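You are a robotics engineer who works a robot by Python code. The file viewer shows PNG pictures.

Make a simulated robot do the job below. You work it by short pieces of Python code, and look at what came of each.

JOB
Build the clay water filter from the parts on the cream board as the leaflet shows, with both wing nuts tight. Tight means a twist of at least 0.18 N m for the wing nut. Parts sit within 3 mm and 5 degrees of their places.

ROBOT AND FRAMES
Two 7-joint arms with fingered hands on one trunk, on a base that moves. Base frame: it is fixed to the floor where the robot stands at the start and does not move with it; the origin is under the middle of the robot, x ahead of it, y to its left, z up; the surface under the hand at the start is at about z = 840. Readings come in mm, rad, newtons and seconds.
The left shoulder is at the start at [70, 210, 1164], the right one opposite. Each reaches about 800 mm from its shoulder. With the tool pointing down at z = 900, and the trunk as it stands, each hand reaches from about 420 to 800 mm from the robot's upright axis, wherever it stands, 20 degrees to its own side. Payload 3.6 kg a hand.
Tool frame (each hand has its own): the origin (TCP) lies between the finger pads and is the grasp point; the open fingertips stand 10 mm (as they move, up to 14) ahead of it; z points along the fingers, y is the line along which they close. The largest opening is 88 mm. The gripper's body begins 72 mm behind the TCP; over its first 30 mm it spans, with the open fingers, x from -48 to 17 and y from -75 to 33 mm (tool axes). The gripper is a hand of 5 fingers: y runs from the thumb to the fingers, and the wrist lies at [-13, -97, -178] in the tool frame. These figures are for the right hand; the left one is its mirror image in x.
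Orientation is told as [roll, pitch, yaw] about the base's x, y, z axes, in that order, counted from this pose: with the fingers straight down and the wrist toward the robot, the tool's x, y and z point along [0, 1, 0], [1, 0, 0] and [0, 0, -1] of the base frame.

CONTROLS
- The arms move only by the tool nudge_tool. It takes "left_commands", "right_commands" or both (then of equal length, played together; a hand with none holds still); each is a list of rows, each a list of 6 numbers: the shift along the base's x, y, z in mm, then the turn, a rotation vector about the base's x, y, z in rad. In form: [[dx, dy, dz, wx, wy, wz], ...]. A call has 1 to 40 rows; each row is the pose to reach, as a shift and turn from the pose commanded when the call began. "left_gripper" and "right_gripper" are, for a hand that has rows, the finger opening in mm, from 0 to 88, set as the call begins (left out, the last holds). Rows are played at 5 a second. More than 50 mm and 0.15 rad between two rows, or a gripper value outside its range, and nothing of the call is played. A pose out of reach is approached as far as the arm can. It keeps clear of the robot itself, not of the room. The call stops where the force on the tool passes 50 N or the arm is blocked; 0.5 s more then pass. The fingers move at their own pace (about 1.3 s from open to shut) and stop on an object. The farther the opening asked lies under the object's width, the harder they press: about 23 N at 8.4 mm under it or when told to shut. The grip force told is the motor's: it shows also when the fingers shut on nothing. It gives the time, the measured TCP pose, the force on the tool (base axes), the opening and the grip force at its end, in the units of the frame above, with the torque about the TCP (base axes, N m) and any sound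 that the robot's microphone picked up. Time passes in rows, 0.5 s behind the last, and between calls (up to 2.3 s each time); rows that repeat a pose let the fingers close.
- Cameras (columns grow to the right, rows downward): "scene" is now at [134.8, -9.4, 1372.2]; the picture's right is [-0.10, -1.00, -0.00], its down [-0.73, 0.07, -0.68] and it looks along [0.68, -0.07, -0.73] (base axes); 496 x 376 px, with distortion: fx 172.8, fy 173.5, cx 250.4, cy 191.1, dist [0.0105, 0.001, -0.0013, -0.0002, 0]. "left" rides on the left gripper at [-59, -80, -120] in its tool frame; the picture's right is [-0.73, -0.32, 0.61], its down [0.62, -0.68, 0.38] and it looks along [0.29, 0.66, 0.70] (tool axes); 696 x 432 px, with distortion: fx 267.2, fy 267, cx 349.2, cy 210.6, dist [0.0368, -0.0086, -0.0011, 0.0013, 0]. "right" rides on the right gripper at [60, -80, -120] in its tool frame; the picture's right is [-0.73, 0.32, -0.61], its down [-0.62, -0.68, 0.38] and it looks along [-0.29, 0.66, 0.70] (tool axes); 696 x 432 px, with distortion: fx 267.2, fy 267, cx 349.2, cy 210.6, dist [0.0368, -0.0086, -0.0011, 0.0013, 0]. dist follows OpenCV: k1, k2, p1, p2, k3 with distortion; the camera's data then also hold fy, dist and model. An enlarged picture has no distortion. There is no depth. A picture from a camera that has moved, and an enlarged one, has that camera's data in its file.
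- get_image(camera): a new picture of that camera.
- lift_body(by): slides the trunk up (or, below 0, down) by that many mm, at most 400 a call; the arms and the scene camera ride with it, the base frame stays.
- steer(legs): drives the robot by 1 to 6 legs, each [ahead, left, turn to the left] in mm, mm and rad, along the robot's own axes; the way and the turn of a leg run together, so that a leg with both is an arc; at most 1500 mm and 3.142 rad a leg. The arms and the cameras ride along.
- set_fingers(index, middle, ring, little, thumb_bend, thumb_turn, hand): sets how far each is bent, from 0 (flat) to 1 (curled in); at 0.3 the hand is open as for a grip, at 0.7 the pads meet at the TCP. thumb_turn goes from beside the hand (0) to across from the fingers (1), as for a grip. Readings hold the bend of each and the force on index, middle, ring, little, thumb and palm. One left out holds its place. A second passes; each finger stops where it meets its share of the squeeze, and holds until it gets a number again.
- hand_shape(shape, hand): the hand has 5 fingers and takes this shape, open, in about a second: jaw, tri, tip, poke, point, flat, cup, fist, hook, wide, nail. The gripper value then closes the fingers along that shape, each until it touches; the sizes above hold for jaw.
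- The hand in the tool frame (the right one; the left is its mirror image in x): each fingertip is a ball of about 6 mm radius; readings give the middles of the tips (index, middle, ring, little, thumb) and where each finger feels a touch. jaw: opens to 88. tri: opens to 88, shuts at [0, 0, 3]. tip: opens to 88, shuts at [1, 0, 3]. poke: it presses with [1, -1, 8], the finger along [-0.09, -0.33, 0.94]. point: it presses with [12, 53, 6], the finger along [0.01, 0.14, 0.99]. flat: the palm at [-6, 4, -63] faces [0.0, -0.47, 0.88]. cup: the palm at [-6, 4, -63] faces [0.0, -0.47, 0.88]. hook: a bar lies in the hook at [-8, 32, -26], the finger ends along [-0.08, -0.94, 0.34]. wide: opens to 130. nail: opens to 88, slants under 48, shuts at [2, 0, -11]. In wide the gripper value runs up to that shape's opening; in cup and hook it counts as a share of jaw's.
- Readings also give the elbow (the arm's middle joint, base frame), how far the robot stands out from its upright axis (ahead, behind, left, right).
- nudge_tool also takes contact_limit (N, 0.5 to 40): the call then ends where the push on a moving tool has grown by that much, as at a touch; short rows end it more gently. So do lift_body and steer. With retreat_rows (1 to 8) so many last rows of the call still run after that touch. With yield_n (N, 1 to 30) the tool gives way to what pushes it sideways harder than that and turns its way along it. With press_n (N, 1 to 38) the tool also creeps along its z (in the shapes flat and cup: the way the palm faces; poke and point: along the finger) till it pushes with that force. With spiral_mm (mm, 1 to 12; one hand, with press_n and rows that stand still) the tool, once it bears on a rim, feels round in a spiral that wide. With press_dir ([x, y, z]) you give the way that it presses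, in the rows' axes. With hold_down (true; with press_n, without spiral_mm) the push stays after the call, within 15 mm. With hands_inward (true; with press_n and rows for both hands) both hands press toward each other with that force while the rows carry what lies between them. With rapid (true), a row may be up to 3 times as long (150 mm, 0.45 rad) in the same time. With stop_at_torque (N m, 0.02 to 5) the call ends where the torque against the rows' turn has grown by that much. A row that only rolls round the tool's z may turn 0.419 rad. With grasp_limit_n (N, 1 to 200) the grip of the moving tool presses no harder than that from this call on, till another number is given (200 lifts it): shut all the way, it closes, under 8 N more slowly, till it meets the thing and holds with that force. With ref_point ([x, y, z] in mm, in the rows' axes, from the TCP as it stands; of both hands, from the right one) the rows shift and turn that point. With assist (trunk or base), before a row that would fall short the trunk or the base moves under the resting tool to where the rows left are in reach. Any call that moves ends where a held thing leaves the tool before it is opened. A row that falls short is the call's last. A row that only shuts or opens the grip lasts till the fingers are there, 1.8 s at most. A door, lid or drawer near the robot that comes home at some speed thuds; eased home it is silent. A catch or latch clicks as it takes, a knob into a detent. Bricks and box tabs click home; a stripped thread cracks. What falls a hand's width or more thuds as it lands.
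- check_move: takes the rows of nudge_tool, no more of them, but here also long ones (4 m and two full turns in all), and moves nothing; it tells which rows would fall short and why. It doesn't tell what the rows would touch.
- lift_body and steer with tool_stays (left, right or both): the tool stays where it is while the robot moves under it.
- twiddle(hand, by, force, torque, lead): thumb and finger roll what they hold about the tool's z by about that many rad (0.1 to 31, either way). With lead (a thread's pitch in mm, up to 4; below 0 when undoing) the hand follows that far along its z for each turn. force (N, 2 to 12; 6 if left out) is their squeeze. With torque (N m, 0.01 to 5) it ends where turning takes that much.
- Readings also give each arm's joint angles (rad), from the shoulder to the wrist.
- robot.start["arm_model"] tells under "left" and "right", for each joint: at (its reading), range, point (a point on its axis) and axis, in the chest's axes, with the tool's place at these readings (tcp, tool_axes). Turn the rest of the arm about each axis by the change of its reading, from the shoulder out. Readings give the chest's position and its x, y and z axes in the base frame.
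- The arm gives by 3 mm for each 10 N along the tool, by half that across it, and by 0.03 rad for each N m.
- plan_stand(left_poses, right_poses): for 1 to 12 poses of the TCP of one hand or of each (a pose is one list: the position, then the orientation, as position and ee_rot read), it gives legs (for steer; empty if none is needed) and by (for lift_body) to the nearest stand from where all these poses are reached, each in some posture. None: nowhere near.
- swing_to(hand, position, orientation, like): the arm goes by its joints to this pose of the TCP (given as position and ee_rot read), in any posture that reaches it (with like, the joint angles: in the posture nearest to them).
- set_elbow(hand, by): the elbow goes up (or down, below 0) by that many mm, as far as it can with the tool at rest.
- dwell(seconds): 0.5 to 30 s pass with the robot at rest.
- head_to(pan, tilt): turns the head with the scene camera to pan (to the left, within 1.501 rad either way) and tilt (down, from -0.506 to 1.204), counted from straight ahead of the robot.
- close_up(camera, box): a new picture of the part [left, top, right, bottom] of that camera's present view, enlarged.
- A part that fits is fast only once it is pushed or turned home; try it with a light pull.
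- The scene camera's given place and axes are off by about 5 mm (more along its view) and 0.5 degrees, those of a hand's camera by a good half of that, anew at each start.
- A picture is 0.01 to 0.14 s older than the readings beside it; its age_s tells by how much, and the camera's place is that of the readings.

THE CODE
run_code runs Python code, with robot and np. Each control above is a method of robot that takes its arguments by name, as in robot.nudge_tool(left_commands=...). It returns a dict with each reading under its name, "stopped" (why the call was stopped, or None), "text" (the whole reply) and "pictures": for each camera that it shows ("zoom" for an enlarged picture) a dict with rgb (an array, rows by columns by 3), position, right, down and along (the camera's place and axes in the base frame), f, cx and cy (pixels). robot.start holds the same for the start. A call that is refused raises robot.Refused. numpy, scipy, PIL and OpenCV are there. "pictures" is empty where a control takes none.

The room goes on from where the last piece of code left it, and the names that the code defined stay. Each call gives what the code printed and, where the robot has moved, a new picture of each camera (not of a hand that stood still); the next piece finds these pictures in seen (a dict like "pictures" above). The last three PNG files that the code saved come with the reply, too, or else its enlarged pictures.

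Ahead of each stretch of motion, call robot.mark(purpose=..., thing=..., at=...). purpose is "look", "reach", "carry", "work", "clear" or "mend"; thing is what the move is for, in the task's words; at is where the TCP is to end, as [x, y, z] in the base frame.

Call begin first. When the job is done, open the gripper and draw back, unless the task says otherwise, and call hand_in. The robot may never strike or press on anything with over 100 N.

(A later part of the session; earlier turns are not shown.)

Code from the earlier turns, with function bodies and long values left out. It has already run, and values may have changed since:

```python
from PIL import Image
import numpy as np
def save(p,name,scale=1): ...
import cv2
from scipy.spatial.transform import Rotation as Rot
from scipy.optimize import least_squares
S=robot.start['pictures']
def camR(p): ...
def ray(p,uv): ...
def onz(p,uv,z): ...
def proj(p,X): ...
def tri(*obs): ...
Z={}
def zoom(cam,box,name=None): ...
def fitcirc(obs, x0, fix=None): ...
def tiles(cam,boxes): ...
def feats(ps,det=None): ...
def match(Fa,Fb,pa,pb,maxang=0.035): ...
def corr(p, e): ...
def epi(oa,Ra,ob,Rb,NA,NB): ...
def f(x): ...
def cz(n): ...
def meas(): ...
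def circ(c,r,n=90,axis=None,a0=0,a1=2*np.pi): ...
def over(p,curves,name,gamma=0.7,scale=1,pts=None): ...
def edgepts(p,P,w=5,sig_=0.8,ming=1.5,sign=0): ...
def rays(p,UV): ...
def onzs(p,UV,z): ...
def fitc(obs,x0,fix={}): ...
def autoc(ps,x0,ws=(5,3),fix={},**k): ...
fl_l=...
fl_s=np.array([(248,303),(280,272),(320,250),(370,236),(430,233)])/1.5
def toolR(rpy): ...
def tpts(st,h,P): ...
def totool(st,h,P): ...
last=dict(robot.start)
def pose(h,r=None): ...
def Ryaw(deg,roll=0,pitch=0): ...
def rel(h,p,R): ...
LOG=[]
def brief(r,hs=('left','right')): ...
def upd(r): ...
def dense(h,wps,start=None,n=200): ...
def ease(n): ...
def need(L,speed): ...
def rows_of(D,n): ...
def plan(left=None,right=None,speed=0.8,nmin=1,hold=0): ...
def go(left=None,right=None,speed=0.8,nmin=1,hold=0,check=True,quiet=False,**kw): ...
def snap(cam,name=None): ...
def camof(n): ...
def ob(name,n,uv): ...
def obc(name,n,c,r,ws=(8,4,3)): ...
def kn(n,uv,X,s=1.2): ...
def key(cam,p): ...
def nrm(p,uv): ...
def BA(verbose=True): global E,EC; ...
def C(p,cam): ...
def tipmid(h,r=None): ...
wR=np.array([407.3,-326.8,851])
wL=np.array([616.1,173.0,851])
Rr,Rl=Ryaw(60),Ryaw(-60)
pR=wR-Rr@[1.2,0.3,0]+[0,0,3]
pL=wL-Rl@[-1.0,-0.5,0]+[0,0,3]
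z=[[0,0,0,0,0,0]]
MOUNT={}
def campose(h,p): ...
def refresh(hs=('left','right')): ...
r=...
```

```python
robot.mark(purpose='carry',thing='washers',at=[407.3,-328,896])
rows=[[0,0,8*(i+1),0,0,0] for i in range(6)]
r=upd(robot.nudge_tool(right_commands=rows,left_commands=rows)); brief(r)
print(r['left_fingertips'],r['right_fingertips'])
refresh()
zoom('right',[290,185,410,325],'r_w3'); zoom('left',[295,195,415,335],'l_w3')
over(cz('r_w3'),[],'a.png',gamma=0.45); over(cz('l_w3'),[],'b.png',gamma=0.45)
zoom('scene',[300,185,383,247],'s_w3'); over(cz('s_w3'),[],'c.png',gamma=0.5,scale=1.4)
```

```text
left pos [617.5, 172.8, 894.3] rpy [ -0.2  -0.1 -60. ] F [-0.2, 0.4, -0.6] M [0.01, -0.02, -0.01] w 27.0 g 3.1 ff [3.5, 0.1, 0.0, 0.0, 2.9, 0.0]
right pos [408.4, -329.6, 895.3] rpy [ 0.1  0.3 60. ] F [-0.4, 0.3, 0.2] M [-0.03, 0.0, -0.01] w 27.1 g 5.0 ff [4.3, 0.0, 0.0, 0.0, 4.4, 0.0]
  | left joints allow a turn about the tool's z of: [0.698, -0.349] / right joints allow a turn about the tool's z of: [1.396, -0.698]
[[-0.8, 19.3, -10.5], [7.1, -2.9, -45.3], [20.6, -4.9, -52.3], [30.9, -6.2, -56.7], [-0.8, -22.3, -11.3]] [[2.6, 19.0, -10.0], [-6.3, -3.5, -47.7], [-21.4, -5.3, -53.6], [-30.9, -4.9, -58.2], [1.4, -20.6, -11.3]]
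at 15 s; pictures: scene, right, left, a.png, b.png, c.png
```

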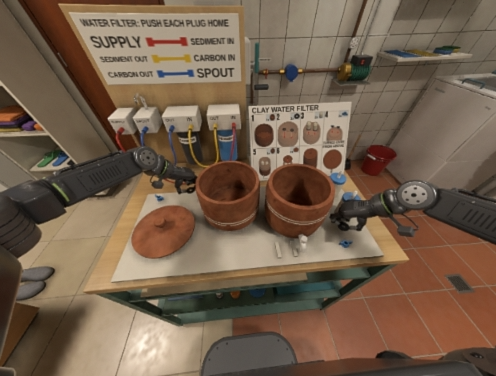

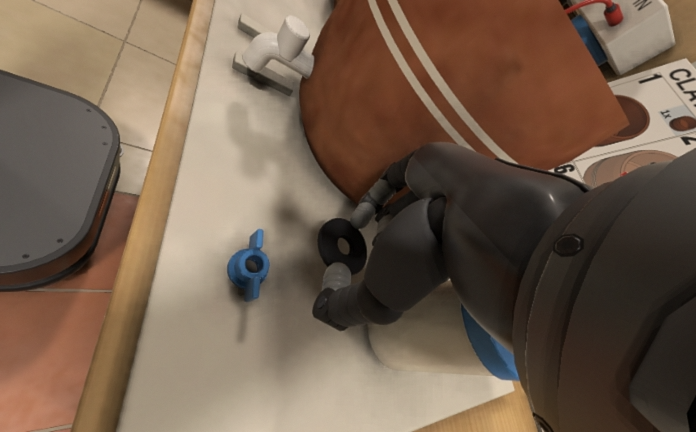

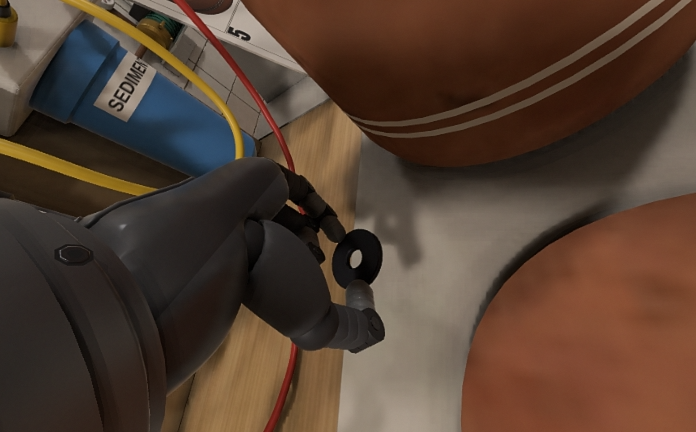

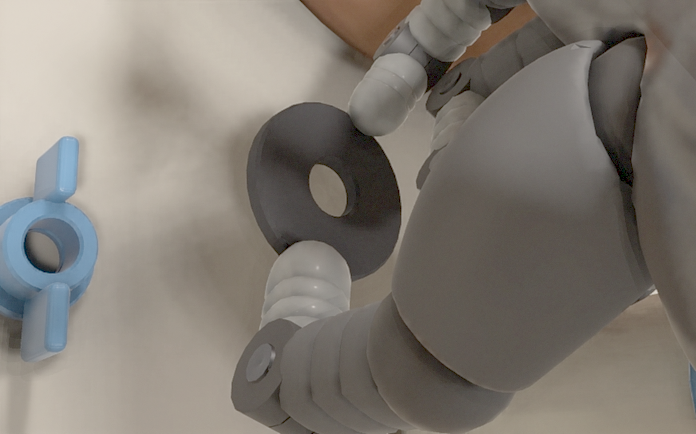

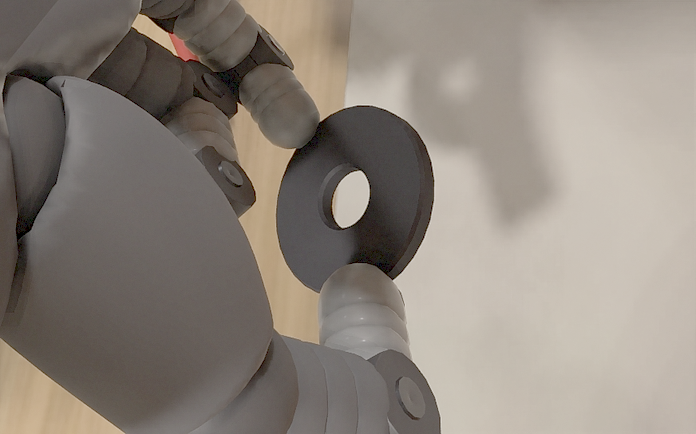

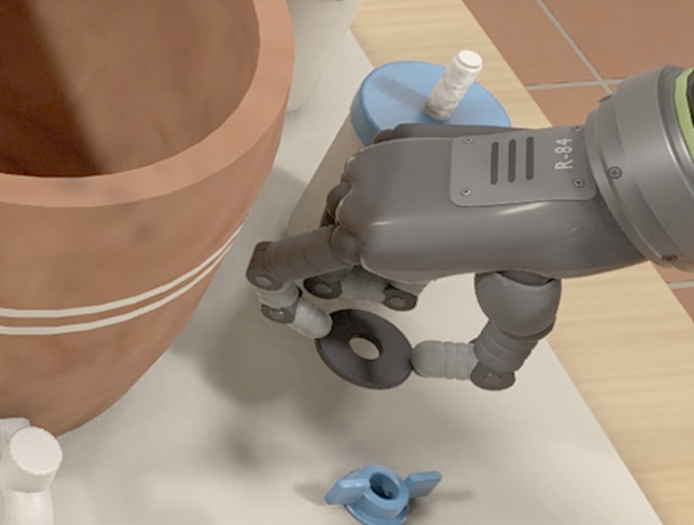

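```python
def intool(p,h):
    P,R=campose(h,p); q=C(p,h); o=R.T@(q['position']-P); Rc=R.T@camR(q)
    q=dict(q); q['position']=o; q['right'],q['down'],q['along']=Rc[:,0],Rc[:,1],Rc[:,2]; return q
def toframe(q,P,R):
    o=R.T@(q['position']-P); Rc=R.T@camR(q); q=dict(q); q['position']=o; q['right'],q['down'],q['along']=Rc[:,0],Rc[:,1],Rc[:,2]; return q
def onplane(p,uv,X0,n):
    o,d=rays(p,uv); n=np.array(n,float); return o+d*(((np.array(X0)-o)@n)/(d@n))[:,None]
def fit3(obs,c0,n0,r,fixr=True,prior=None):
    # free 3d circle(s); obs: (pic,pts,radius,offset along n)
    n0=np.array(n0,float)/np.linalg.norm(n0); u=np.cross(n0,[.3,.9,.31]); u/=np.linalg.norm(u); v=np.cross(n0,u)
    def un(x): n=n0+x[3]*u+x[4]*v; return x[:3],n/np.linalg.norm(n)
    def f(x):
        c,n=un(x); res=[np.linalg.norm(onplane(p,pts,c+off*n,n)-c-off*n,axis=1)-rr for p,pts,rr,off in obs if len(pts)]
        if prior is not None: res.append(prior(c,n))
        return np.concatenate(res)
    s=least_squares(f,np.r_[c0,0,0],loss='cauchy',f_scale=0.3); return *un(s.x),round(float(np.median(abs(s.fun))),2)
pr=intool(Z['r_w3'],'right'); pl=intool(Z['l_w3'],'left')
ps=toframe(cz('s_w3'),*pose('right'))
print('R hole',tri((pr,(332,190)),(ps,np.array([365,346])/1.4)))
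print('R far edge', onplane(pr,[(332,190)],[0,0,-6],[0,0,1]),'L',onplane(pl,[(345,197)],[0,0,-6],[0,0,1]))
for nm,uv,x in [('idx pip',(262,275),9),('idx pip outer',(248,272),9),('mcp',(340,243),10),('thumb ip',(493,378),3),('thumb outer',(516,376),3),('ring low',(600,255),20)]:
    print(nm,onplane(ps,[np.array(uv)/1.4],[x,0,0],[1,0,0]))
o_r=[(262,135),(285,110),(310,102),(335,110),(385,155),(399,195),(400,230),(375,272),(263,175),(270,215)]
o_l=[(278,225),(283,180),(345,110),(370,109),(400,130),(418,175),(412,230),(392,265),(295,275)]
cR=fit3([(pr,o_r,17.1,0)],[1,0,-6],[0,0,1],17); cL=fit3([(pl,o_l,17.1,0)],[-1,0,-6],[0,0,1],17); print(cR,cL)
over(pr,[circ(cR[0],17.1,40,cR[1]),circ(cR[0],5.5,20,cR[1])],'a.png',gamma=0.45); over(pl,[circ(cL[0],17.1,40,cL[1]),circ(cL[0],5.5,20,cL[1])],'b.png',gamma=0.45)
up=[cz('s_up'),cz('l_up')]
print('floor',fitc([(cz('l_up'),fl_l),(cz('s_up'),fl_s)],[536,25,880,80]))
print('floor ring outer',autoc([cz('l_up')],[536.3,22.2,892,89],ws=(3,2),fix={2:892}))
for c in ([536.4,60],[536.4,-16]): print('hole',autoc([cz('l_holes')],[*c,888,6.1],ws=(10,5,3),fix={2:888}))
```

```text
R hole (array([ 2.1  , -0.931, -7.567]), [0.3, 0.3])
R far edge [[ 1.035  0.424 -6.   ]] L [[-3.771 -0.493 -6.   ]]
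idx pip [[  9.     43.619 -35.45 ]]
idx pip outer [[  9.     48.245 -34.635]]
mcp [[ 10.     27.197 -65.345]]
thumb ip [[  3.    -41.951 -13.774]]
thumb outer [[  3.    -47.401 -18.817]]
ring low [[  20.     -34.909 -106.203]]
(array([ 0.649,  1.575, -5.612]), array([ 0.019, -0.073,  0.997]), 0.11) (array([-0.763,  2.825, -0.968]), array([-0.112,  0.017,  0.994]), 0.05)
floor (array([535.804,  21.849, 886.371,  85.334]), 0.352253210537981, 19)
floor ring outer (array([537.161,  21.621, 892.   ,  89.535]), 0.11, 12)
hole (array([536.297,  60.346, 888.   ,   6.161]), 0.01, 120)
hole (array([536.   , -16.182, 888.   ,   6.162]), 0.02, 119)
at 15 s; pictures: a.png, b.png
```

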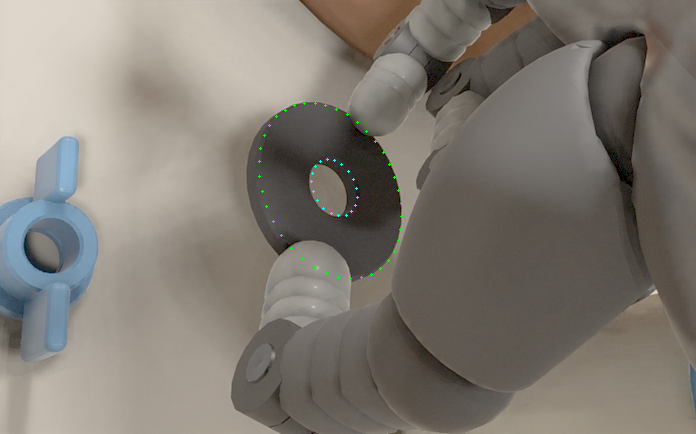

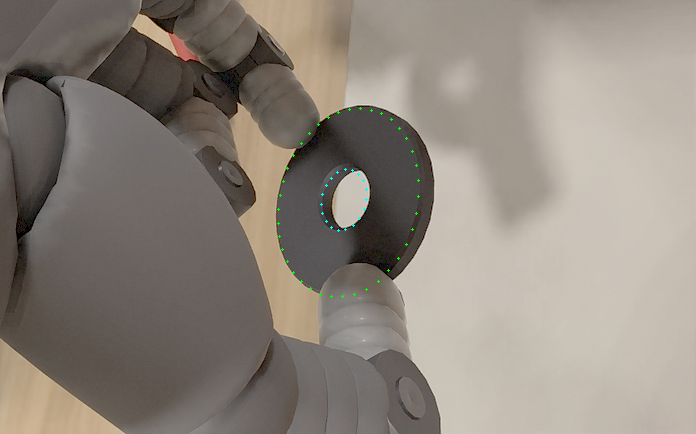

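```python
UP=np.array([536.2,22.1]); HL=np.array([536.3,60.3,888]); HR=np.array([536.0,-16.2,888])
Rr=Ryaw(112)
robot.mark(purpose='carry',thing='washer',at=[537,60,884])
w=[([406,-332,990],Ryaw(60)),([425,-290,1060],Ryaw(66)),([515,-40,1065],Ryaw(105)),([536,35,1020],Rr),([536,42,975],Rr)]
print(robot.check_move(right_commands=[rel('right',*q) for q in w]+[rel('right',[537,60,884],Rr)])['text'])
r=go(right=w,speed=0.7); print(r['right_elbow'],r['right_joint angles'],r['chest position'])
```

```text
every row is in reach
right fingertips at the last pose, as now bent (base frame): [[529.0, 76.0, 895.0], [545.0, 59.0, 933.0], [559.0, 62.0, 939.0], [568.0, 66.0, 943.0], [544.0, 40.0, 896.0]]
20 rows
STOPPED: stopped in row 7 (right hand): the held thing left the tool; the commanded pose is now the measured one
right pos [410.3, -321.4, 1028.1] rpy [-0.3 -0.3 62.5] F [-0.2, -0.1, -0.1] M [0.02, -0.01, -0.01] w 13.0 g 0.0 ff [0.0, 0.0, 0.1, 0.0, 0.0, 0.0]
  | right joints allow a turn about the tool's z of: [1.222, -0.175] / heard: thud / stopped in row 7 (right hand): the held thing left the tool; the commanded pose is now the measured one
[101.6, -517.2, 1162.4] [0.618, 1.548, -0.469, 2.025, 2.005, -1.182, -0.674] [2.5, -0.9, 1164.5]
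at 17 s; pictures: scene, right
```

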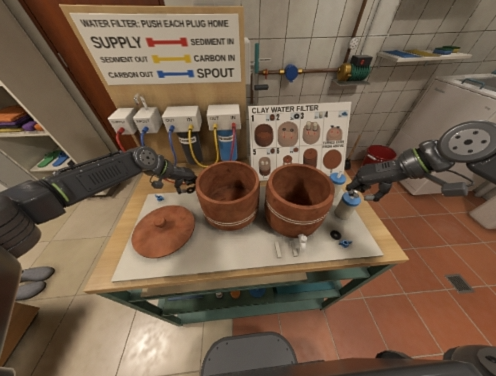

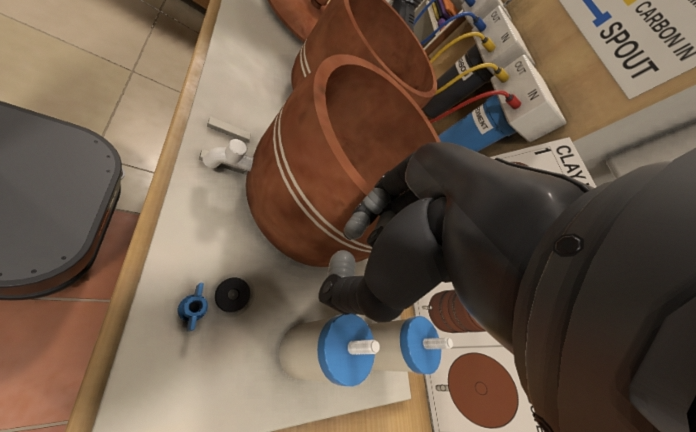

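```python
brief(r); print(r['left_fingertips'],r['left_bend'])
refresh()
zoom('left',[295,195,415,335],'l_w4'); over(cz('l_w4'),[],'a.png',gamma=0.45)
zoom('scene',[150,150,233,212],'s_w4'); over(cz('s_w4'),[],'b.png',gamma=0.45,scale=1.6)
zoom('right',[160,245,280,345],'r_w4'); over(cz('r_w4'),[],'c.png',gamma=0.45)
print(LOG[-2]['text'])
```

```text
STOPPED: stopped in row 7 (right hand): the held thing left the tool; the commanded pose is now the measured one
left pos [616.6, 175.1, 895.4] rpy [ -0.1  -0.1 -59.9] F [0.1, -0.1, 0.6] M [-0.02, -0.01, 0.02] w 27.0 g 3.5 ff [3.5, 0.0, 0.1, 0.0, 2.8, 0.0]
right pos [410.3, -321.4, 1028.1] rpy [-0.3 -0.3 62.5] F [-0.2, -0.1, -0.1] M [0.02, -0.01, -0.01] w 13.0 g 0.0 ff [0.0, 0.0, 0.1, 0.0, 0.0, 0.0]
  | right joints allow a turn about the tool's z of: [1.222, -0.175] / heard: thud / stopped in row 7 (right hand): the held thing left the tool; the commanded pose is now the measured one
[[-0.8, 19.3, -10.5], [7.1, -2.9, -45.3], [20.6, -4.9, -52.3], [30.9, -6.2, -56.7], [-0.8, -22.3, -11.3]] [0.7, 0.97, 0.99, 1.0, 0.49, 1.0]
time: 15.2
left_position: [617.5, 172.8, 894.3]
left_ee_rot: [-0.003, -0.001, -1.048]
left_contact_force: [-0.2, 0.4, -0.6]
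left_moment: [0.01, -0.02, -0.01]
left_gripper_width: 27.0
left_grasp_force: 3.1
left_shape: nail
left_bend: [0.7, 0.97, 0.99, 1.0, 0.49, 1.0]
left_finger forces: [3.5, 0.1, 0.0, 0.0, 2.9, 0.0]
left_fingertips: [[-0.8, 19.3, -10.5], [7.1, -2.9, -45.3], [20.6, -4.9, -52.3], [30.9, -6.2, -56.7], [-0.8, -22.3, -11.3]]
left_touch: [[-3.8, 15.2, -5.6], -, -, -, [-3.5, -17.8, -5.6]]
left_joint angles: [1.456, 0.709, -1.679, 1.248, 1.951, -0.826, -0.696]
left_elbow: [321.1, 387.5, 1131.9]
right_position: [408.4, -329.6, 895.3]
right_ee_rot: [0.002, 0.006, 1.047]
right_contact_force: [-0.4, 0.3, 0.2]
right_moment: [-0.03, 0.0, -0.01]
right_gripper_width: 27.1
right_grasp_force: 5.0
right_shape: nail
right_bend: [0.69, 0.99, 1.0, 1.0, 0.5, 1.0]
right_finger forces: [4.3, 0.0, 0.0, 0.0, 4.4, 0.0]
right_fingertips: [[2.6, 19.0, -10.0], [-6.3, -3.5, -47.7], [-21.4, -5.3, -53.6], [-30.9, -4.9, -58.2], [1.4, -20.6, -11.3]]
right_touch: [[3.3, 15.6, -6.0], -, -, -, [0.0, -17.2, -6.2]]
right_joint angles: [0.412, 1.531, -0.682, 1.988, 1.89, -0.841, -0.817]
right_elbow: [103.8, -514.4, 1144.6]
left joints allow a turn about the tool's z of: [0.698, -0.349]
right joints allow a turn about the tool's z of: [1.396, -0.698]
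trunk travel left (down, up): [-700.0, 240.0]
robot x, y, heading: [-1.4, -2.1, 0.002]
stands out: [673.0, 267.0, 455.0, 580.0]
chest position: [3.0, -2.0, 1164.3]
chest axes: [[1.0, 0.0, -0.0026], [0.0, 1.0, 0.0007], [0.0026, -0.0007, 1.0]]
head pan, tilt: [-0.098, 0.82]
at 17 s; pictures: a.png, b.png, c.png
```

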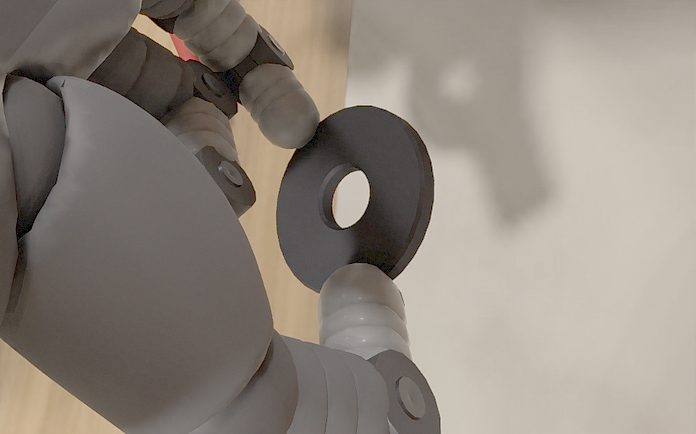

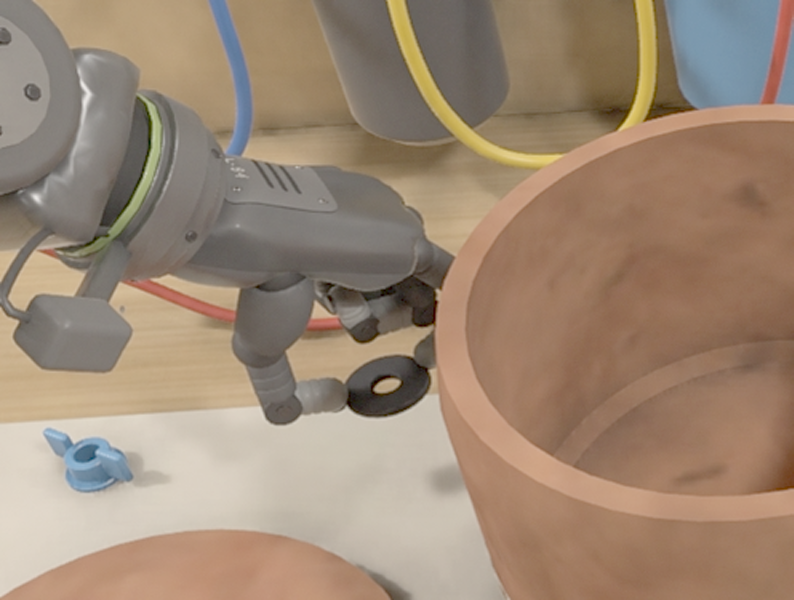

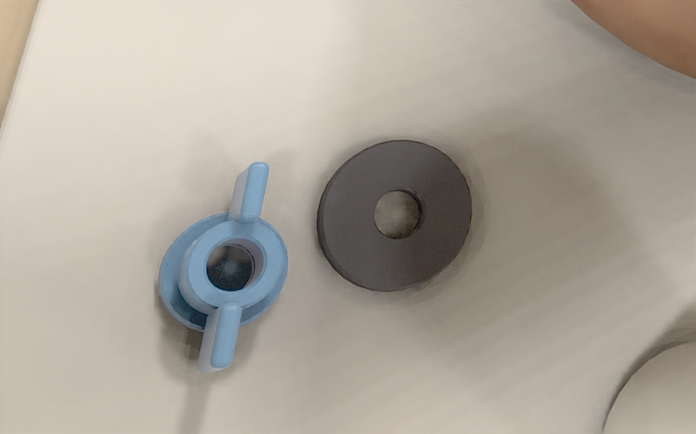

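```python
def brief(r,hs=('left','right')):
    if r.get('stopped'): print('STOPPED:',r['stopped'])
    for h in hs:
        if h+'_position' in r:
            print(h,'pos',r[h+'_position'],'rpy',np.degrees(r[h+'_ee_rot']).round(1),'F',r[h+'_contact_force'],'M',r[h+'_moment'],'w',r[h+'_gripper_width'],'g',r[h+'_grasp_force'],'ff',r[h+'_finger forces'])
    ex=[l for l in r['text'].split('\n') if (not (l.startswith(('left','right','trunk travel','robot x','stands','chest','head pan','time:','stopped in')))) or any(l.startswith(h+'_touch') for h in hs)]
    if ex: print('  |',' / '.join(ex))
Rl=Ryaw(-112)
robot.mark(purpose='carry',thing='washer',at=[537,-16,884])
w=[([612,168,980],Ryaw(-68)),([590,125,1024],Ryaw(-82)),([548,35,1026],Ryaw(-104)),([537,5,1000],Rl)]
print(robot.check_move(left_commands=[rel('left',*q) for q in w]+[rel('left',[537,-16,884],Rl)])['text'])
r=go(left=w,speed=0.22); print(r['left_elbow'],r['left_joint angles'],r['chest position'])
```

```text
every row is in reach
left fingertips at the last pose, as now bent (base frame): [[529.0, -33.0, 893.0], [544.0, -16.0, 928.0], [558.0, -19.0, 935.0], [568.0, -22.0, 940.0], [544.0, 5.0, 894.0]]
34 rows
left pos [537.6, 4.8, 998.6] rpy [  -0.2    0.1 -111.9] F [-0.4, -0.3, 0.5] M [-0.01, 0.03, -0.02] w 27.0 g 2.8 ff [3.2, 0.0, 0.0, 0.0, 2.5, 0.0]
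  | left_touch: [[-3.7, 14.3, -6.0], -, -, -, [-4.1, -18.0, -5.1]]
[367.4, 289.5, 1174.0] [1.6, 0.354, -1.578, 1.201, 2.183, -1.311, -1.18] [3.2, -1.4, 1164.4]
at 25 s; pictures: scene, right, left
```

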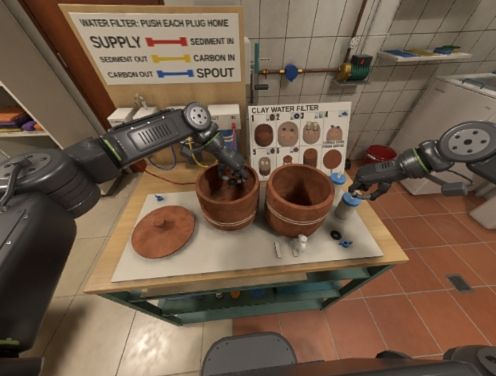

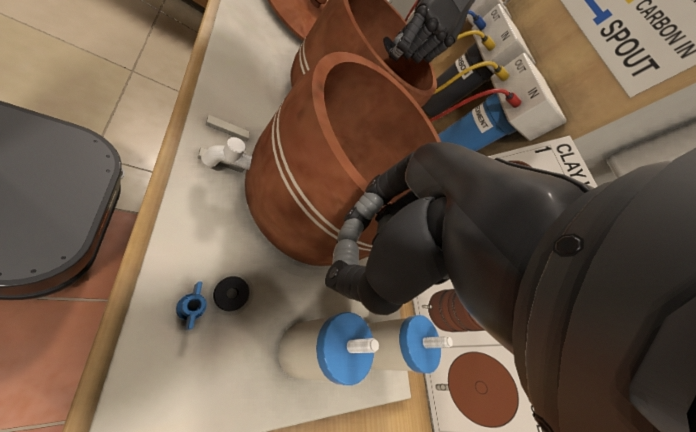

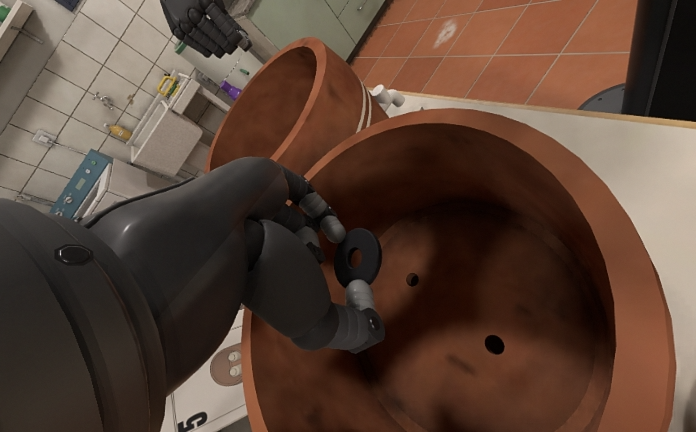

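```python
refresh()
zoom('left',[390,255,520,370],'l_ho'); zoom('left',[295,195,415,335],'l_w5'); zoom('left',[300,90,696,432],'l_rim2')
for nm,c in (('HL',HL),('HR',HR)):
    x=autoc([cz('l_ho')],[*c,6.1],ws=(16,8,4,3),fix={2:888}); print(x)
    print(nm,autoc([cz('l_ho'),cz('l_holes')],x[0],ws=(6,4,3)))
print('rim',autoc([cz('l_rim2'),cz('l_up'),cz('s_up')],[536.2,22.1,1010.6,86.9],ws=(8,4,3)))
print('rim',autoc([cz('l_rim2')],[536.2,22.1,1010.6,86.9],ws=(8,4,3),fix={2:1010.6}))
over(cz('l_ho'),[circ(HL,6.1,24),circ(HR,6.1,24)],'a.png',gamma=0.45); over(cz('l_w5'),[],'b.png',gamma=0.4)
zoom('scene',[195,130,278,215],'s_w5'); over(cz('s_w5'),[],'c.png',gamma=0.45,scale=1.6)
```

```text
(array([535.829,  58.106, 888.   ,   6.211]), 0.01, 120)
HL (array([535.266,  58.987, 893.068,   6.087]), 0.03, 196)
(array([535.578, -19.028, 888.   ,   6.208]), 0.0, 120)
HR (array([535.614, -19.255, 887.555,   6.216]), 0.01, 142)
rim (array([ 536.258,   22.166, 1010.7  ,   86.956]), 0.16, 256)
rim (array([ 535.41 ,   19.922, 1010.6  ,   87.592]), 0.02, 75)
at 25 s; pictures: a.png, b.png, c.png
```

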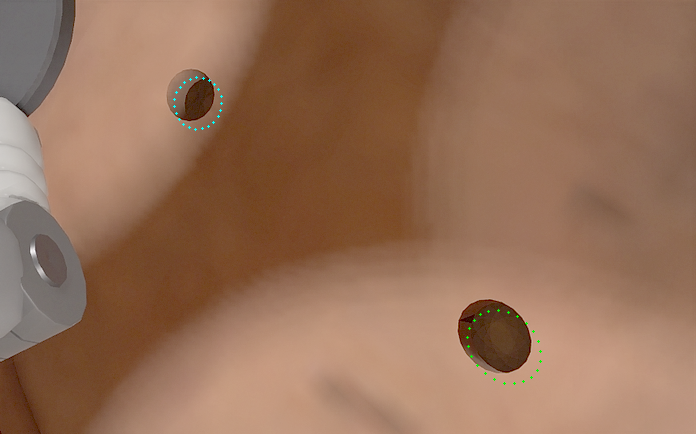

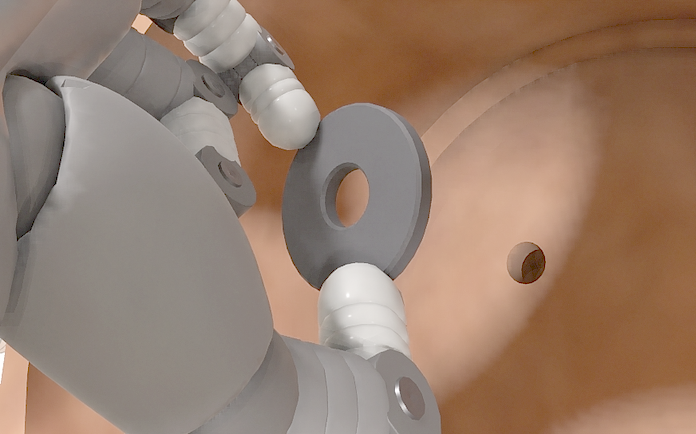

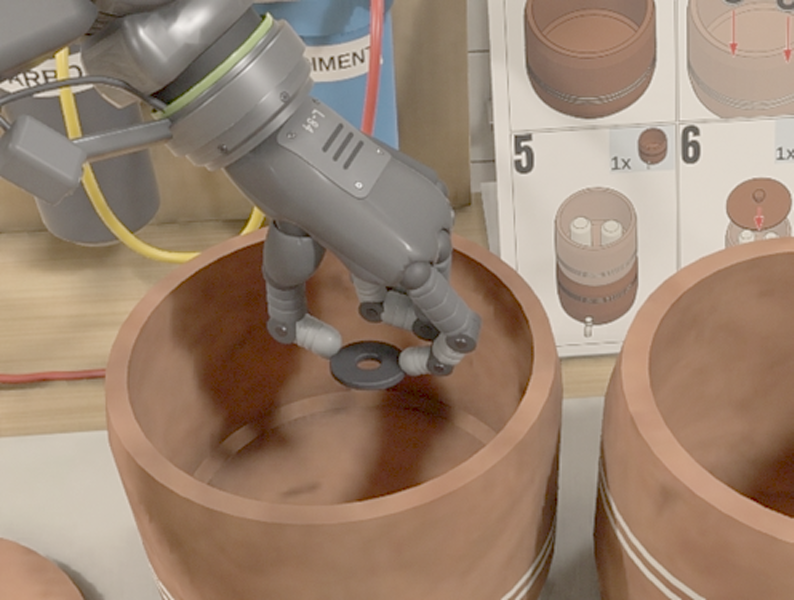

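```python
for nm,c,c2 in (('HL',HL,[535.8,58.1,888]),('HR',HR,[535.6,-19,888])):
    obc(nm,'l_holes',c,6.15); obc(nm,'l_ho',c2,6.2)
for n,c in (('l_rim2',[535.4,19.9]),('l_up',[536.3,22.2]),('s_up',[536.3,22.2])): print(obc('rimU',n,[*c,1010.6],87))
ob('wheld','l_w5',(344,195)); ob('wheld','s_w5',np.array([369,361.5])/1.6)
tl=tpts(last,'left',last['left_fingertips'])
kn('s_w5',np.array([328,342])/1.6,tl[4],1.5); kn('l_w5',(363,303),tl[4]); kn('l_w5',(289,118),tl[0])
BA()
pl=intool(Z['l_w5'],'left'); ps=toframe(cz('s_w5'),*pose('left'))
print('washer in tool',tri((pl,(344,195)),(ps,np.array([369,361.5])/1.6)))
o_l=[(282,210),(288,170),(340,106),(360,103),(390,122),(412,160),(417,205),(405,245),(387,272),(300,270)]
print(fit3([(pl,o_l,16.9,0)],[-3,0,-6],[0,0,1],17))
print(onplane(pl,[(344,195)],[0,0,-6],[0,0,1]))
```

```text
(array([ 535.411,   19.918, 1010.6  ,   87.592]), 0.01, 75)
(array([ 536.296,   22.049, 1010.6  ,   87.058]), 0.01, 100)
(array([ 536.325,   22.317, 1010.6  ,   86.876]), 0.01, 120)
scene right 935 med 0.56
scene left 604 med 0.43
left right 293 med 0.57
right scene 54 med 0.4
right left 75 med 0.47
right right 10 med 1.04
left scene 39 med 0.7
left left 35 med 0.66
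left right 55 med 1.34
wR [ 407.131 -326.777  854.735] [0.2 0.1 0.2 0.1]
wL [615.787 173.063 854.426] [0.2 0.2 0.2]
nR [ 368.448 -332.63   863.826] [0.1 0.2 0.1]
cAt [ 478.295 -372.383  976.937] [0.1 0.1]
cBt [ 579.302 -373.36   975.688] [0.1 0.1]
tap [ 369.005 -187.366  917.557] [0.1 0.  0.1]
HL [535.581  59.896 893.649] [0. 0.]
HR [535.359 -15.848 893.031] [0. 0.]
rimU [ 535.491   21.975 1012.165] [0.3 0.2 0.3]
wheld [ 533.27     7.188 1006.984] [0. 0.]
known [1.  0.7 0.8 0.6 0.4 1.5 0.7 0.9 0.7 1.1 1.5 1.1 1.6 1.1 1.4]
{'scene': array([ 0.007, -0.005,  0.002,  2.598, -5.128,  4.708]), 'left': array([ 0.003,  0.002, -0.   , -1.621, -1.713, -0.668]), 'right': array([-0.002,  0.002, -0.001,  1.057,  4.402, -4.761])}
washer in tool (array([-3.934, -1.181, -6.663]), [0.0, 0.0])
(array([-2.086,  0.906, -3.28 ]), array([-0.202,  0.057,  0.978]), 0.1)
[[-3.562 -0.694 -6.   ]]
at 25 s; pictures: none, as the robot has not moved
```

```python
UP=np.array([535.5,22.0]); HL=np.array([535.6,59.9,893]); HR=np.array([535.4,-15.9,893])
Rl=Ryaw(-106); wt=np.array([-3.7,-1.1,0])
tgt=HR-Rl@wt; tgt[2]=898; print(tgt)
r=go(left=[([tgt[0],tgt[1]+11,945],Rl),(tgt+[0,2,18],Rl),(tgt,Rl)],speed=0.2,contact_limit=4)
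refresh(['left']); print(last['left_position'],last['left_elbow'])
zoom('left',[295,195,415,335],'l_w6'); q=cz('l_w6')
print(autoc([q],[*HR,6.1],ws=(10,6,3),fix={2:893}))
over(q,[circ(HR,6.1,24)],'b.png',gamma=0.4)
```

```text
[538.653 -17.977 898.   ]
13 rows
left pos [537.6, -18.6, 896.2] rpy [   0.    -0.3 -106.2] F [-0.2, 0.6, 0.2] M [-0.03, 0.03, -0.02] w 26.9 g 3.2 ff [3.0, 0.1, 0.1, 0.0, 2.4, 0.1]
  | left_touch: [[-4.1, 14.7, -6.4], -, -, -, [-4.5, -18.0, -4.7]]
[535.59, -17.66, 898.01] [368.1, 274.3, 1122.0]
(array([534.705, -14.757, 893.   ,   6.919]), 0.18, 68)
at 29 s; pictures: scene, left, b.png
```

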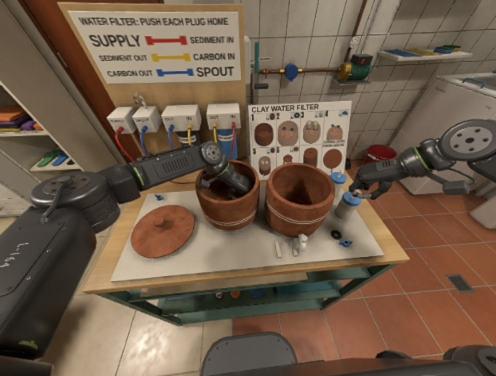

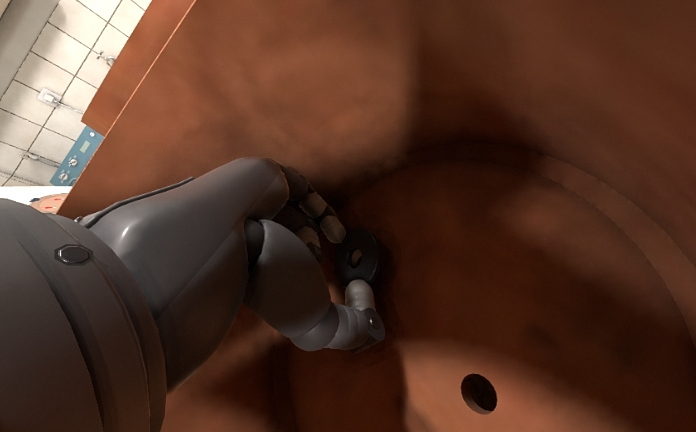

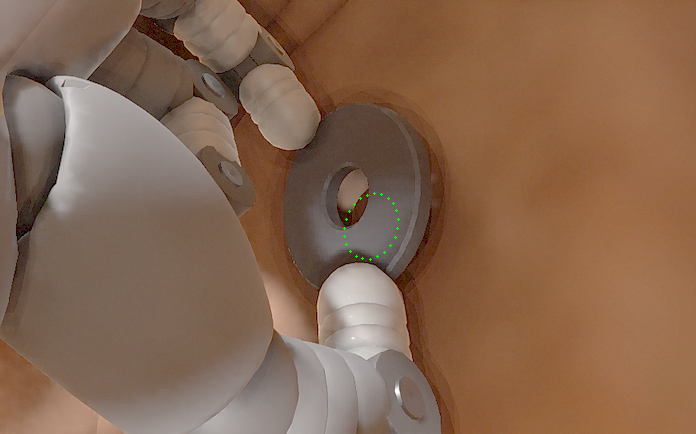

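```python
zoom('left',[430,350,546,432],'l_ho2'); q=cz('l_ho2')
x=autoc([q],[*HL,6.1],ws=(16,8,4,3),fix={2:893}); print(x); x=autoc([q],x[0],ws=(4,3),fix={3:6.0}); print(x)
P,R=campose('left',Z['l_w6']); print('washer centre',P+R@[-3.8,-1.1,-6.5])
print('hole edge',np.linalg.norm(onzs(cz('l_w6'),[(345,212),(353,201),(366,191)],893)-HR,axis=1), onzs(cz('l_w6'),[(345,212),(353,201),(366,191)],893)-HR)
for i in range(2): print(campose('left',robot.get_image(camera='left')['pictures']['left'])[0])
zoom('scene',[170,125,280,225],'s_w6'); over(cz('s_w6'),[circ([*UP,1012.2],87)],'c.png',gamma=0.45,scale=1.6)
```

```text
(array([534.074,  59.604, 893.   ,   5.651]), 0.08, 48)
(array([536.551,  58.439, 883.615,   6.   ]), 0.07, 60)
washer centre [532.241 -15.497 904.487]
hole edge [6.855 6.714 6.883] [[ 1.995 -6.559  0.   ]
 [-0.619 -6.685  0.   ]
 [-3.82  -5.725  0.   ]]
[535.593 -17.665 898.009]
[535.593 -17.665 898.009]
at 29 s; pictures: c.png
```

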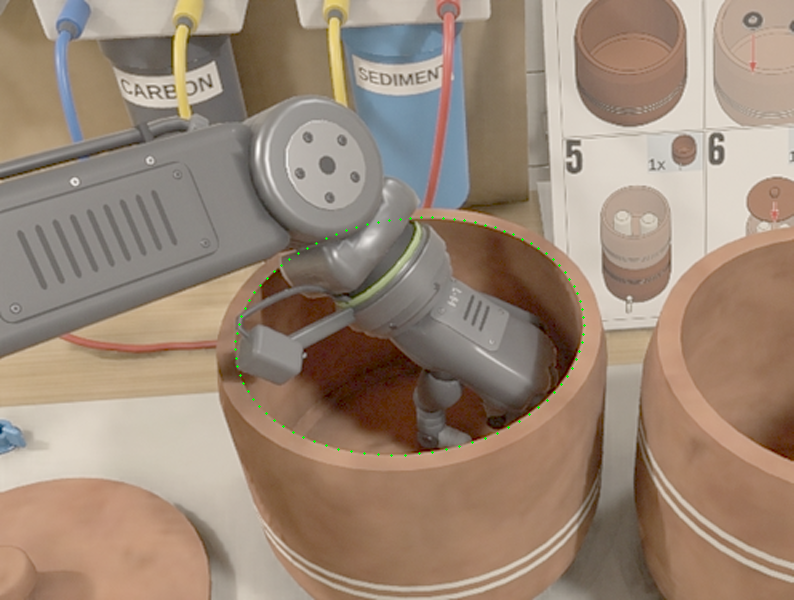

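```python
q=cz('l_ho2'); g=cv2.cvtColor(q['rgb'],cv2.COLOR_RGB2GRAY)
over(q,[circ(HL,6.1,24)],'a.png',gamma=0.45)
```

```text
at 29 s; pictures: a.png
```

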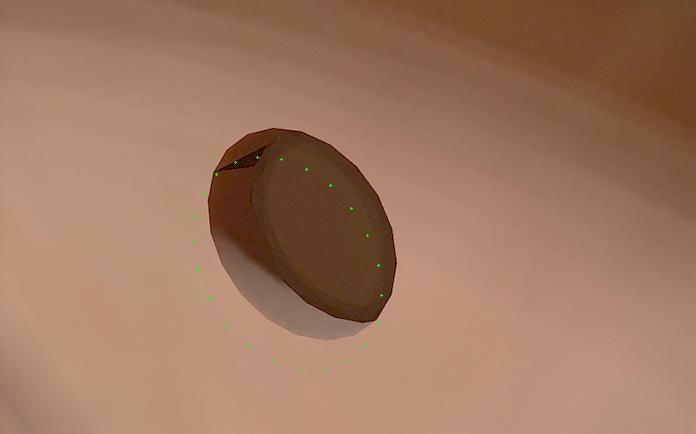

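```python
pts=[(275,128),(245,137),(216,170),(208,203),(212,235),(240,290),(295,333),(326,339),(377,321),(396,263),(385,215),(358,168),(320,138)]
x=fitc([(q,pts)],[*HL,6],fix={2:893}); print(x); x=autoc([q],x[0],ws=(4,3),fix={2:893}); print(x, x[0][:2]-HL[:2], q['position'])
print(fitc([(cz('l_w6'),[(345,212),(353,201),(366,191)])],[*HR,6],fix={2:893,3:6.0}))
```

```text
(array([533.365,  59.447, 893.   ,   6.067]), 0.033499362604486826, 13)
(array([533.395,  59.41 , 893.   ,   6.085]), 0.02, 120) [-2.205 -0.49 ] [ 500.067   75.036 1016.613]
(array([535.222, -16.765, 893.   ,   6.   ]), 0.09388063337079355, 3)
at 29 s; pictures: none, as the robot has not moved
```

```python
rows=[[1,-1,-2.5,0,0,0],[1,-1,-5,0,0,0],[1,-1,-6.5,0,0,0],[1,-1,-8,0,0,0],[1,-1,-9,0,0,0],[1,-1,-10,0,0,0],[1,-1,-11,0,0,0]]
r=upd(robot.nudge_tool(left_commands=rows,contact_limit=2)); brief(r,['left'])
refresh(['left']); print(last['left_position'])
zoom('left',[295,195,415,335],'l_w7'); over(cz('l_w7'),[],'b.png',gamma=0.4)
```

```text
STOPPED: stopped in row 7 (left hand): the force on the tool changed by as much as was asked; the commanded pose now lies on the row's line, as far along as the tool got
left pos [540.2, -19.8, 888.0] rpy [   0.1   -0.3 -106.2] F [0.0, 0.0, 0.0] M [0.03, 0.01, -0.03] w 27.0 g 3.1 ff [4.1, 0.0, 0.0, 0.0, 2.8, 0.1]
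  | left_touch: [[-2.9, 15.4, -6.1], -, -, -, [-3.9, -17.7, -5.7]]
[539.04, -18.93, 890.91]
at 31 s; pictures: scene, left, b.png
```

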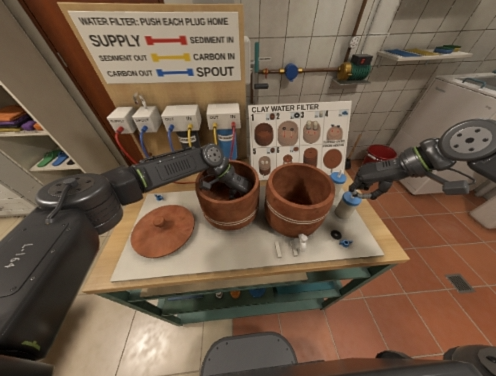

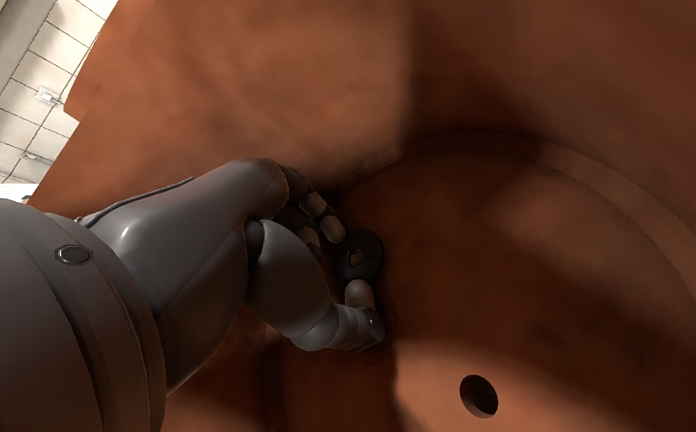

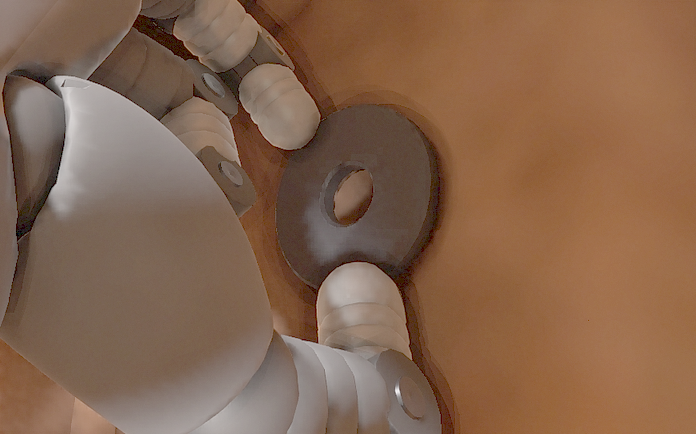

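```python
def stack(cam,box,n=4):
    ps=[zoom(cam,box) for i in range(n)]; p=dict(ps[0]); p['rgb']=np.mean([q['rgb'].astype(float) for q in ps],0); return p
def crop(p,box,name,scale=4,gamma=0.6,curves=()):
    l,t,r_,b=box; im=p['rgb'][t:b,l:r_].astype(float); lo_,hi=np.percentile(im,0.5),np.percentile(im,99.7)
    im=(np.clip((im-lo_)/(hi-lo_+1e-6),0,1)**gamma*255).astype(np.uint8); im=cv2.resize(im,None,fx=scale,fy=scale,interpolation=cv2.INTER_CUBIC)
    cols=[(0,255,0),(0,255,255),(255,255,0),(255,0,255)]
    for i,c in enumerate(curves):
        for uv in proj(p,c): cv2.circle(im,(int((uv[0]-l+.5)*scale),int((uv[1]-t+.5)*scale)),1,cols[i%4],-1)
    Image.fromarray(im).save(name)
p=stack('left',[300,222,416,294]); crop(p,[250,130,430,300],'a.png',gamma=0.7)
zoom('left',[430,350,546,432],'l_ho3'); q3=cz('l_ho3')
x=autoc([q3],[535.5,59.5,893,6.1],ws=(20,10,4,3),fix={2:893,3:6.08}); print(x); over(q3,[circ(x[0][:3],6.08,24)],'b.png',gamma=0.45)
qq=C(p,'left'); print(autoc([qq],[535.5,-16.5,897.5,17],ws=(12,6,3),fix={3:16.9}), autoc([qq],[535.5,-16.5,897,17],ws=(12,6,3),fix={2:897}))
```

```text
(array([535.539,  59.404, 893.   ,   6.08 ]), 0.03, 120)
(array([535.031, -17.26 , 896.564,  16.9  ]), 0.09, 85) (array([534.914, -16.904, 897.   ,  16.831]), 0.09, 84)
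at 31 s; pictures: a.png, b.png
```

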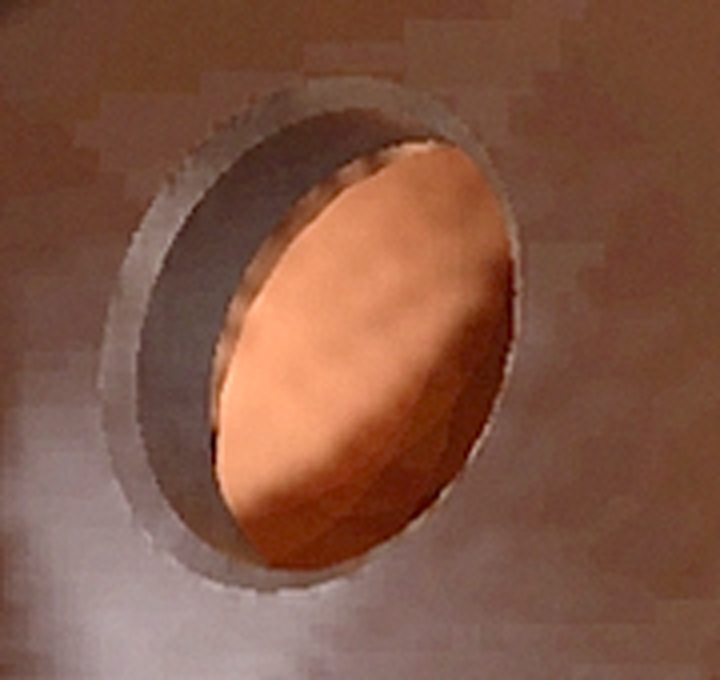

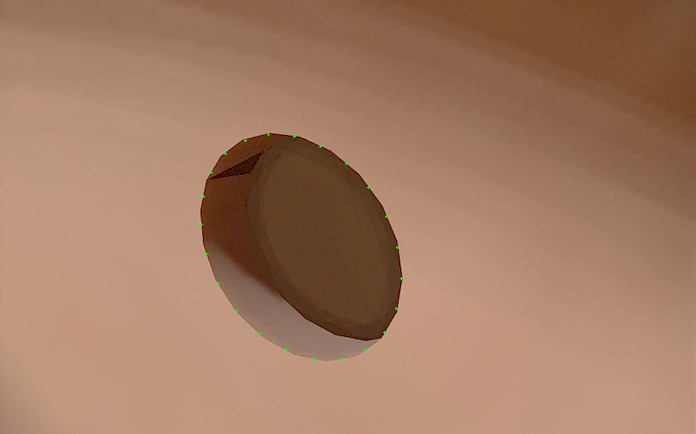

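```python
robot.mark(purpose='clear',thing='washer',at=[535,5,1030])
r=upd(robot.nudge_tool(left_commands=[[0,0,0,0,0,0]]*2,left_gripper=36)); brief(r,['left'])
p0,R0=pose('left')
r=go(left=[(p0+[0,0,14],R0),(p0+[-1,11,55],R0),([535,8,1030],R0)],speed=0.45)
refresh(['left'])
zoom('left',[365,240,505,360],'l_w8'); over(cz('l_w8'),[],'a.png',gamma=0.45)
```

```text
left pos [540.8, -17.5, 887.7] rpy [   0.1   -0.4 -106.2] F [1.7, 3.1, -0.6] M [-0.07, 0.0, -0.01] w 35.7 g 0.0 ff [4.2, 0.1, 0.0, 0.0, 0.1, 0.1]
  | left_touch: [[-1.5, 51.8, -35.2], -, -, -, -]
9 rows
left pos [534.4, 6.2, 1030.8] rpy [   0.    -0.3 -106.3] F [-0.3, -0.7, -0.5] M [-0.02, -0.01, 0.01] w 36.8 g 0.1 ff [0.0, 0.0, 0.0, 0.1, 0.0, 0.0]
at 36 s; pictures: scene, left, a.png
```

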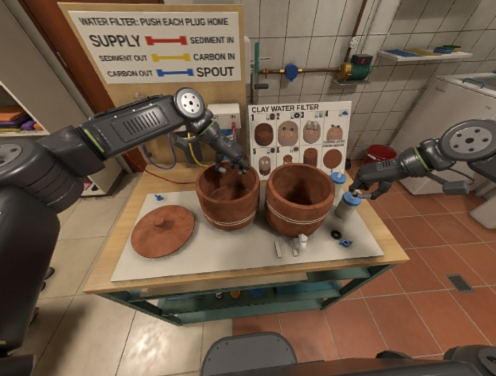

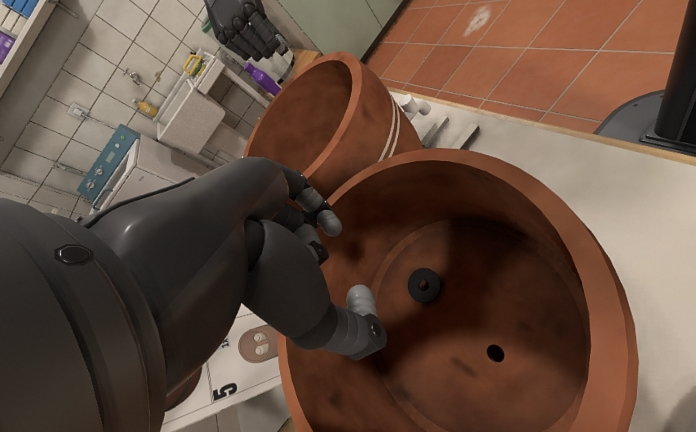

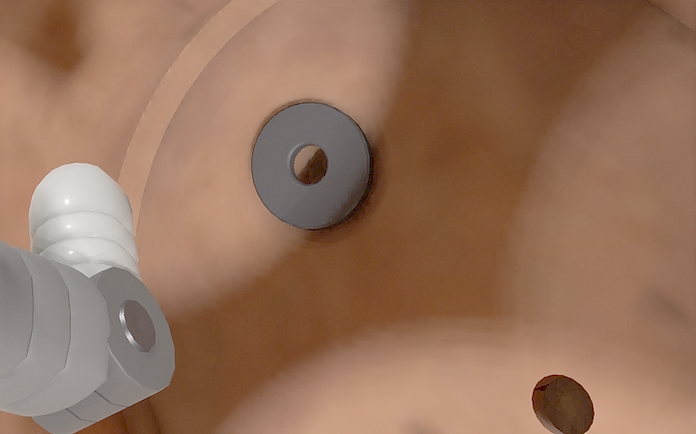

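```python
q=cz('l_w8'); print('washer',autoc([q],[535.3,-16.5,896.3,17],ws=(12,6,3),fix={2:896.3}),'hole',autoc([q],[*HL,6],ws=(12,6,3),fix={2:893}))
x=autoc([cz('r_w4')],[404,-327,854.4,17],ws=(20,10,5,3),fix={2:854.4}); print(x)
x2=autoc([cz('r_w4')],[*x[0][:3],5.6],ws=(5,3),fix={2:854.4}); print(x2); print('nut',onz(cz('r_w4'),(231,268),863.8))
over(cz('r_w4'),[circ(x[0][:3],x[0][3],40)],'a.png',gamma=0.45)
RHL=Rot.from_euler('x',-90,degrees=True).as_matrix()@Ryaw(0); RHR=Rot.from_euler('x',90,degrees=True).as_matrix()@Ryaw(0)
print(robot.check_move(left_commands=[rel('left',[520,40,1090],Ryaw(-90)),rel('left',[430,170,1130],RHL),rel('left',[430,-30,1130],RHL)])['text'])
print(robot.check_move(right_commands=[rel('right',[478,-372,930],Ryaw(20)),rel('right',[478,-372,1130],Ryaw(20)),rel('right',[430,-85,1130],RHR)])['text'])
```

```text
washer (array([534.206, -19.136, 896.3  ,  17.319]), 0.19, 113) hole (array([535.209,  58.108, 893.   ,   6.114]), 0.0, 90)
(array([ 403.523, -326.026,  854.4  ,   13.115]), 0.23, 56)
(array([ 403.829, -323.274,  854.4  ,    3.161]), 0.12, 33)
nut [ 367.657 -332.704  863.8  ]
every row is in reach
left fingertips at the last pose, as now bent (base frame): [[456.0, -20.0, 1128.0], [429.0, 11.0, 1120.0], [426.0, 16.0, 1106.0], [425.0, 22.0, 1097.0], [408.0, -18.0, 1128.0]]
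every row is in reach
right fingertips at the last pose, as now bent (base frame): [[432.0, -96.0, 1134.0], [427.0, -132.0, 1123.0], [426.0, -139.0, 1109.0], [425.0, -143.0, 1099.0], [424.0, -97.0, 1132.0]]
at 36 s; pictures: scene, a.png
```

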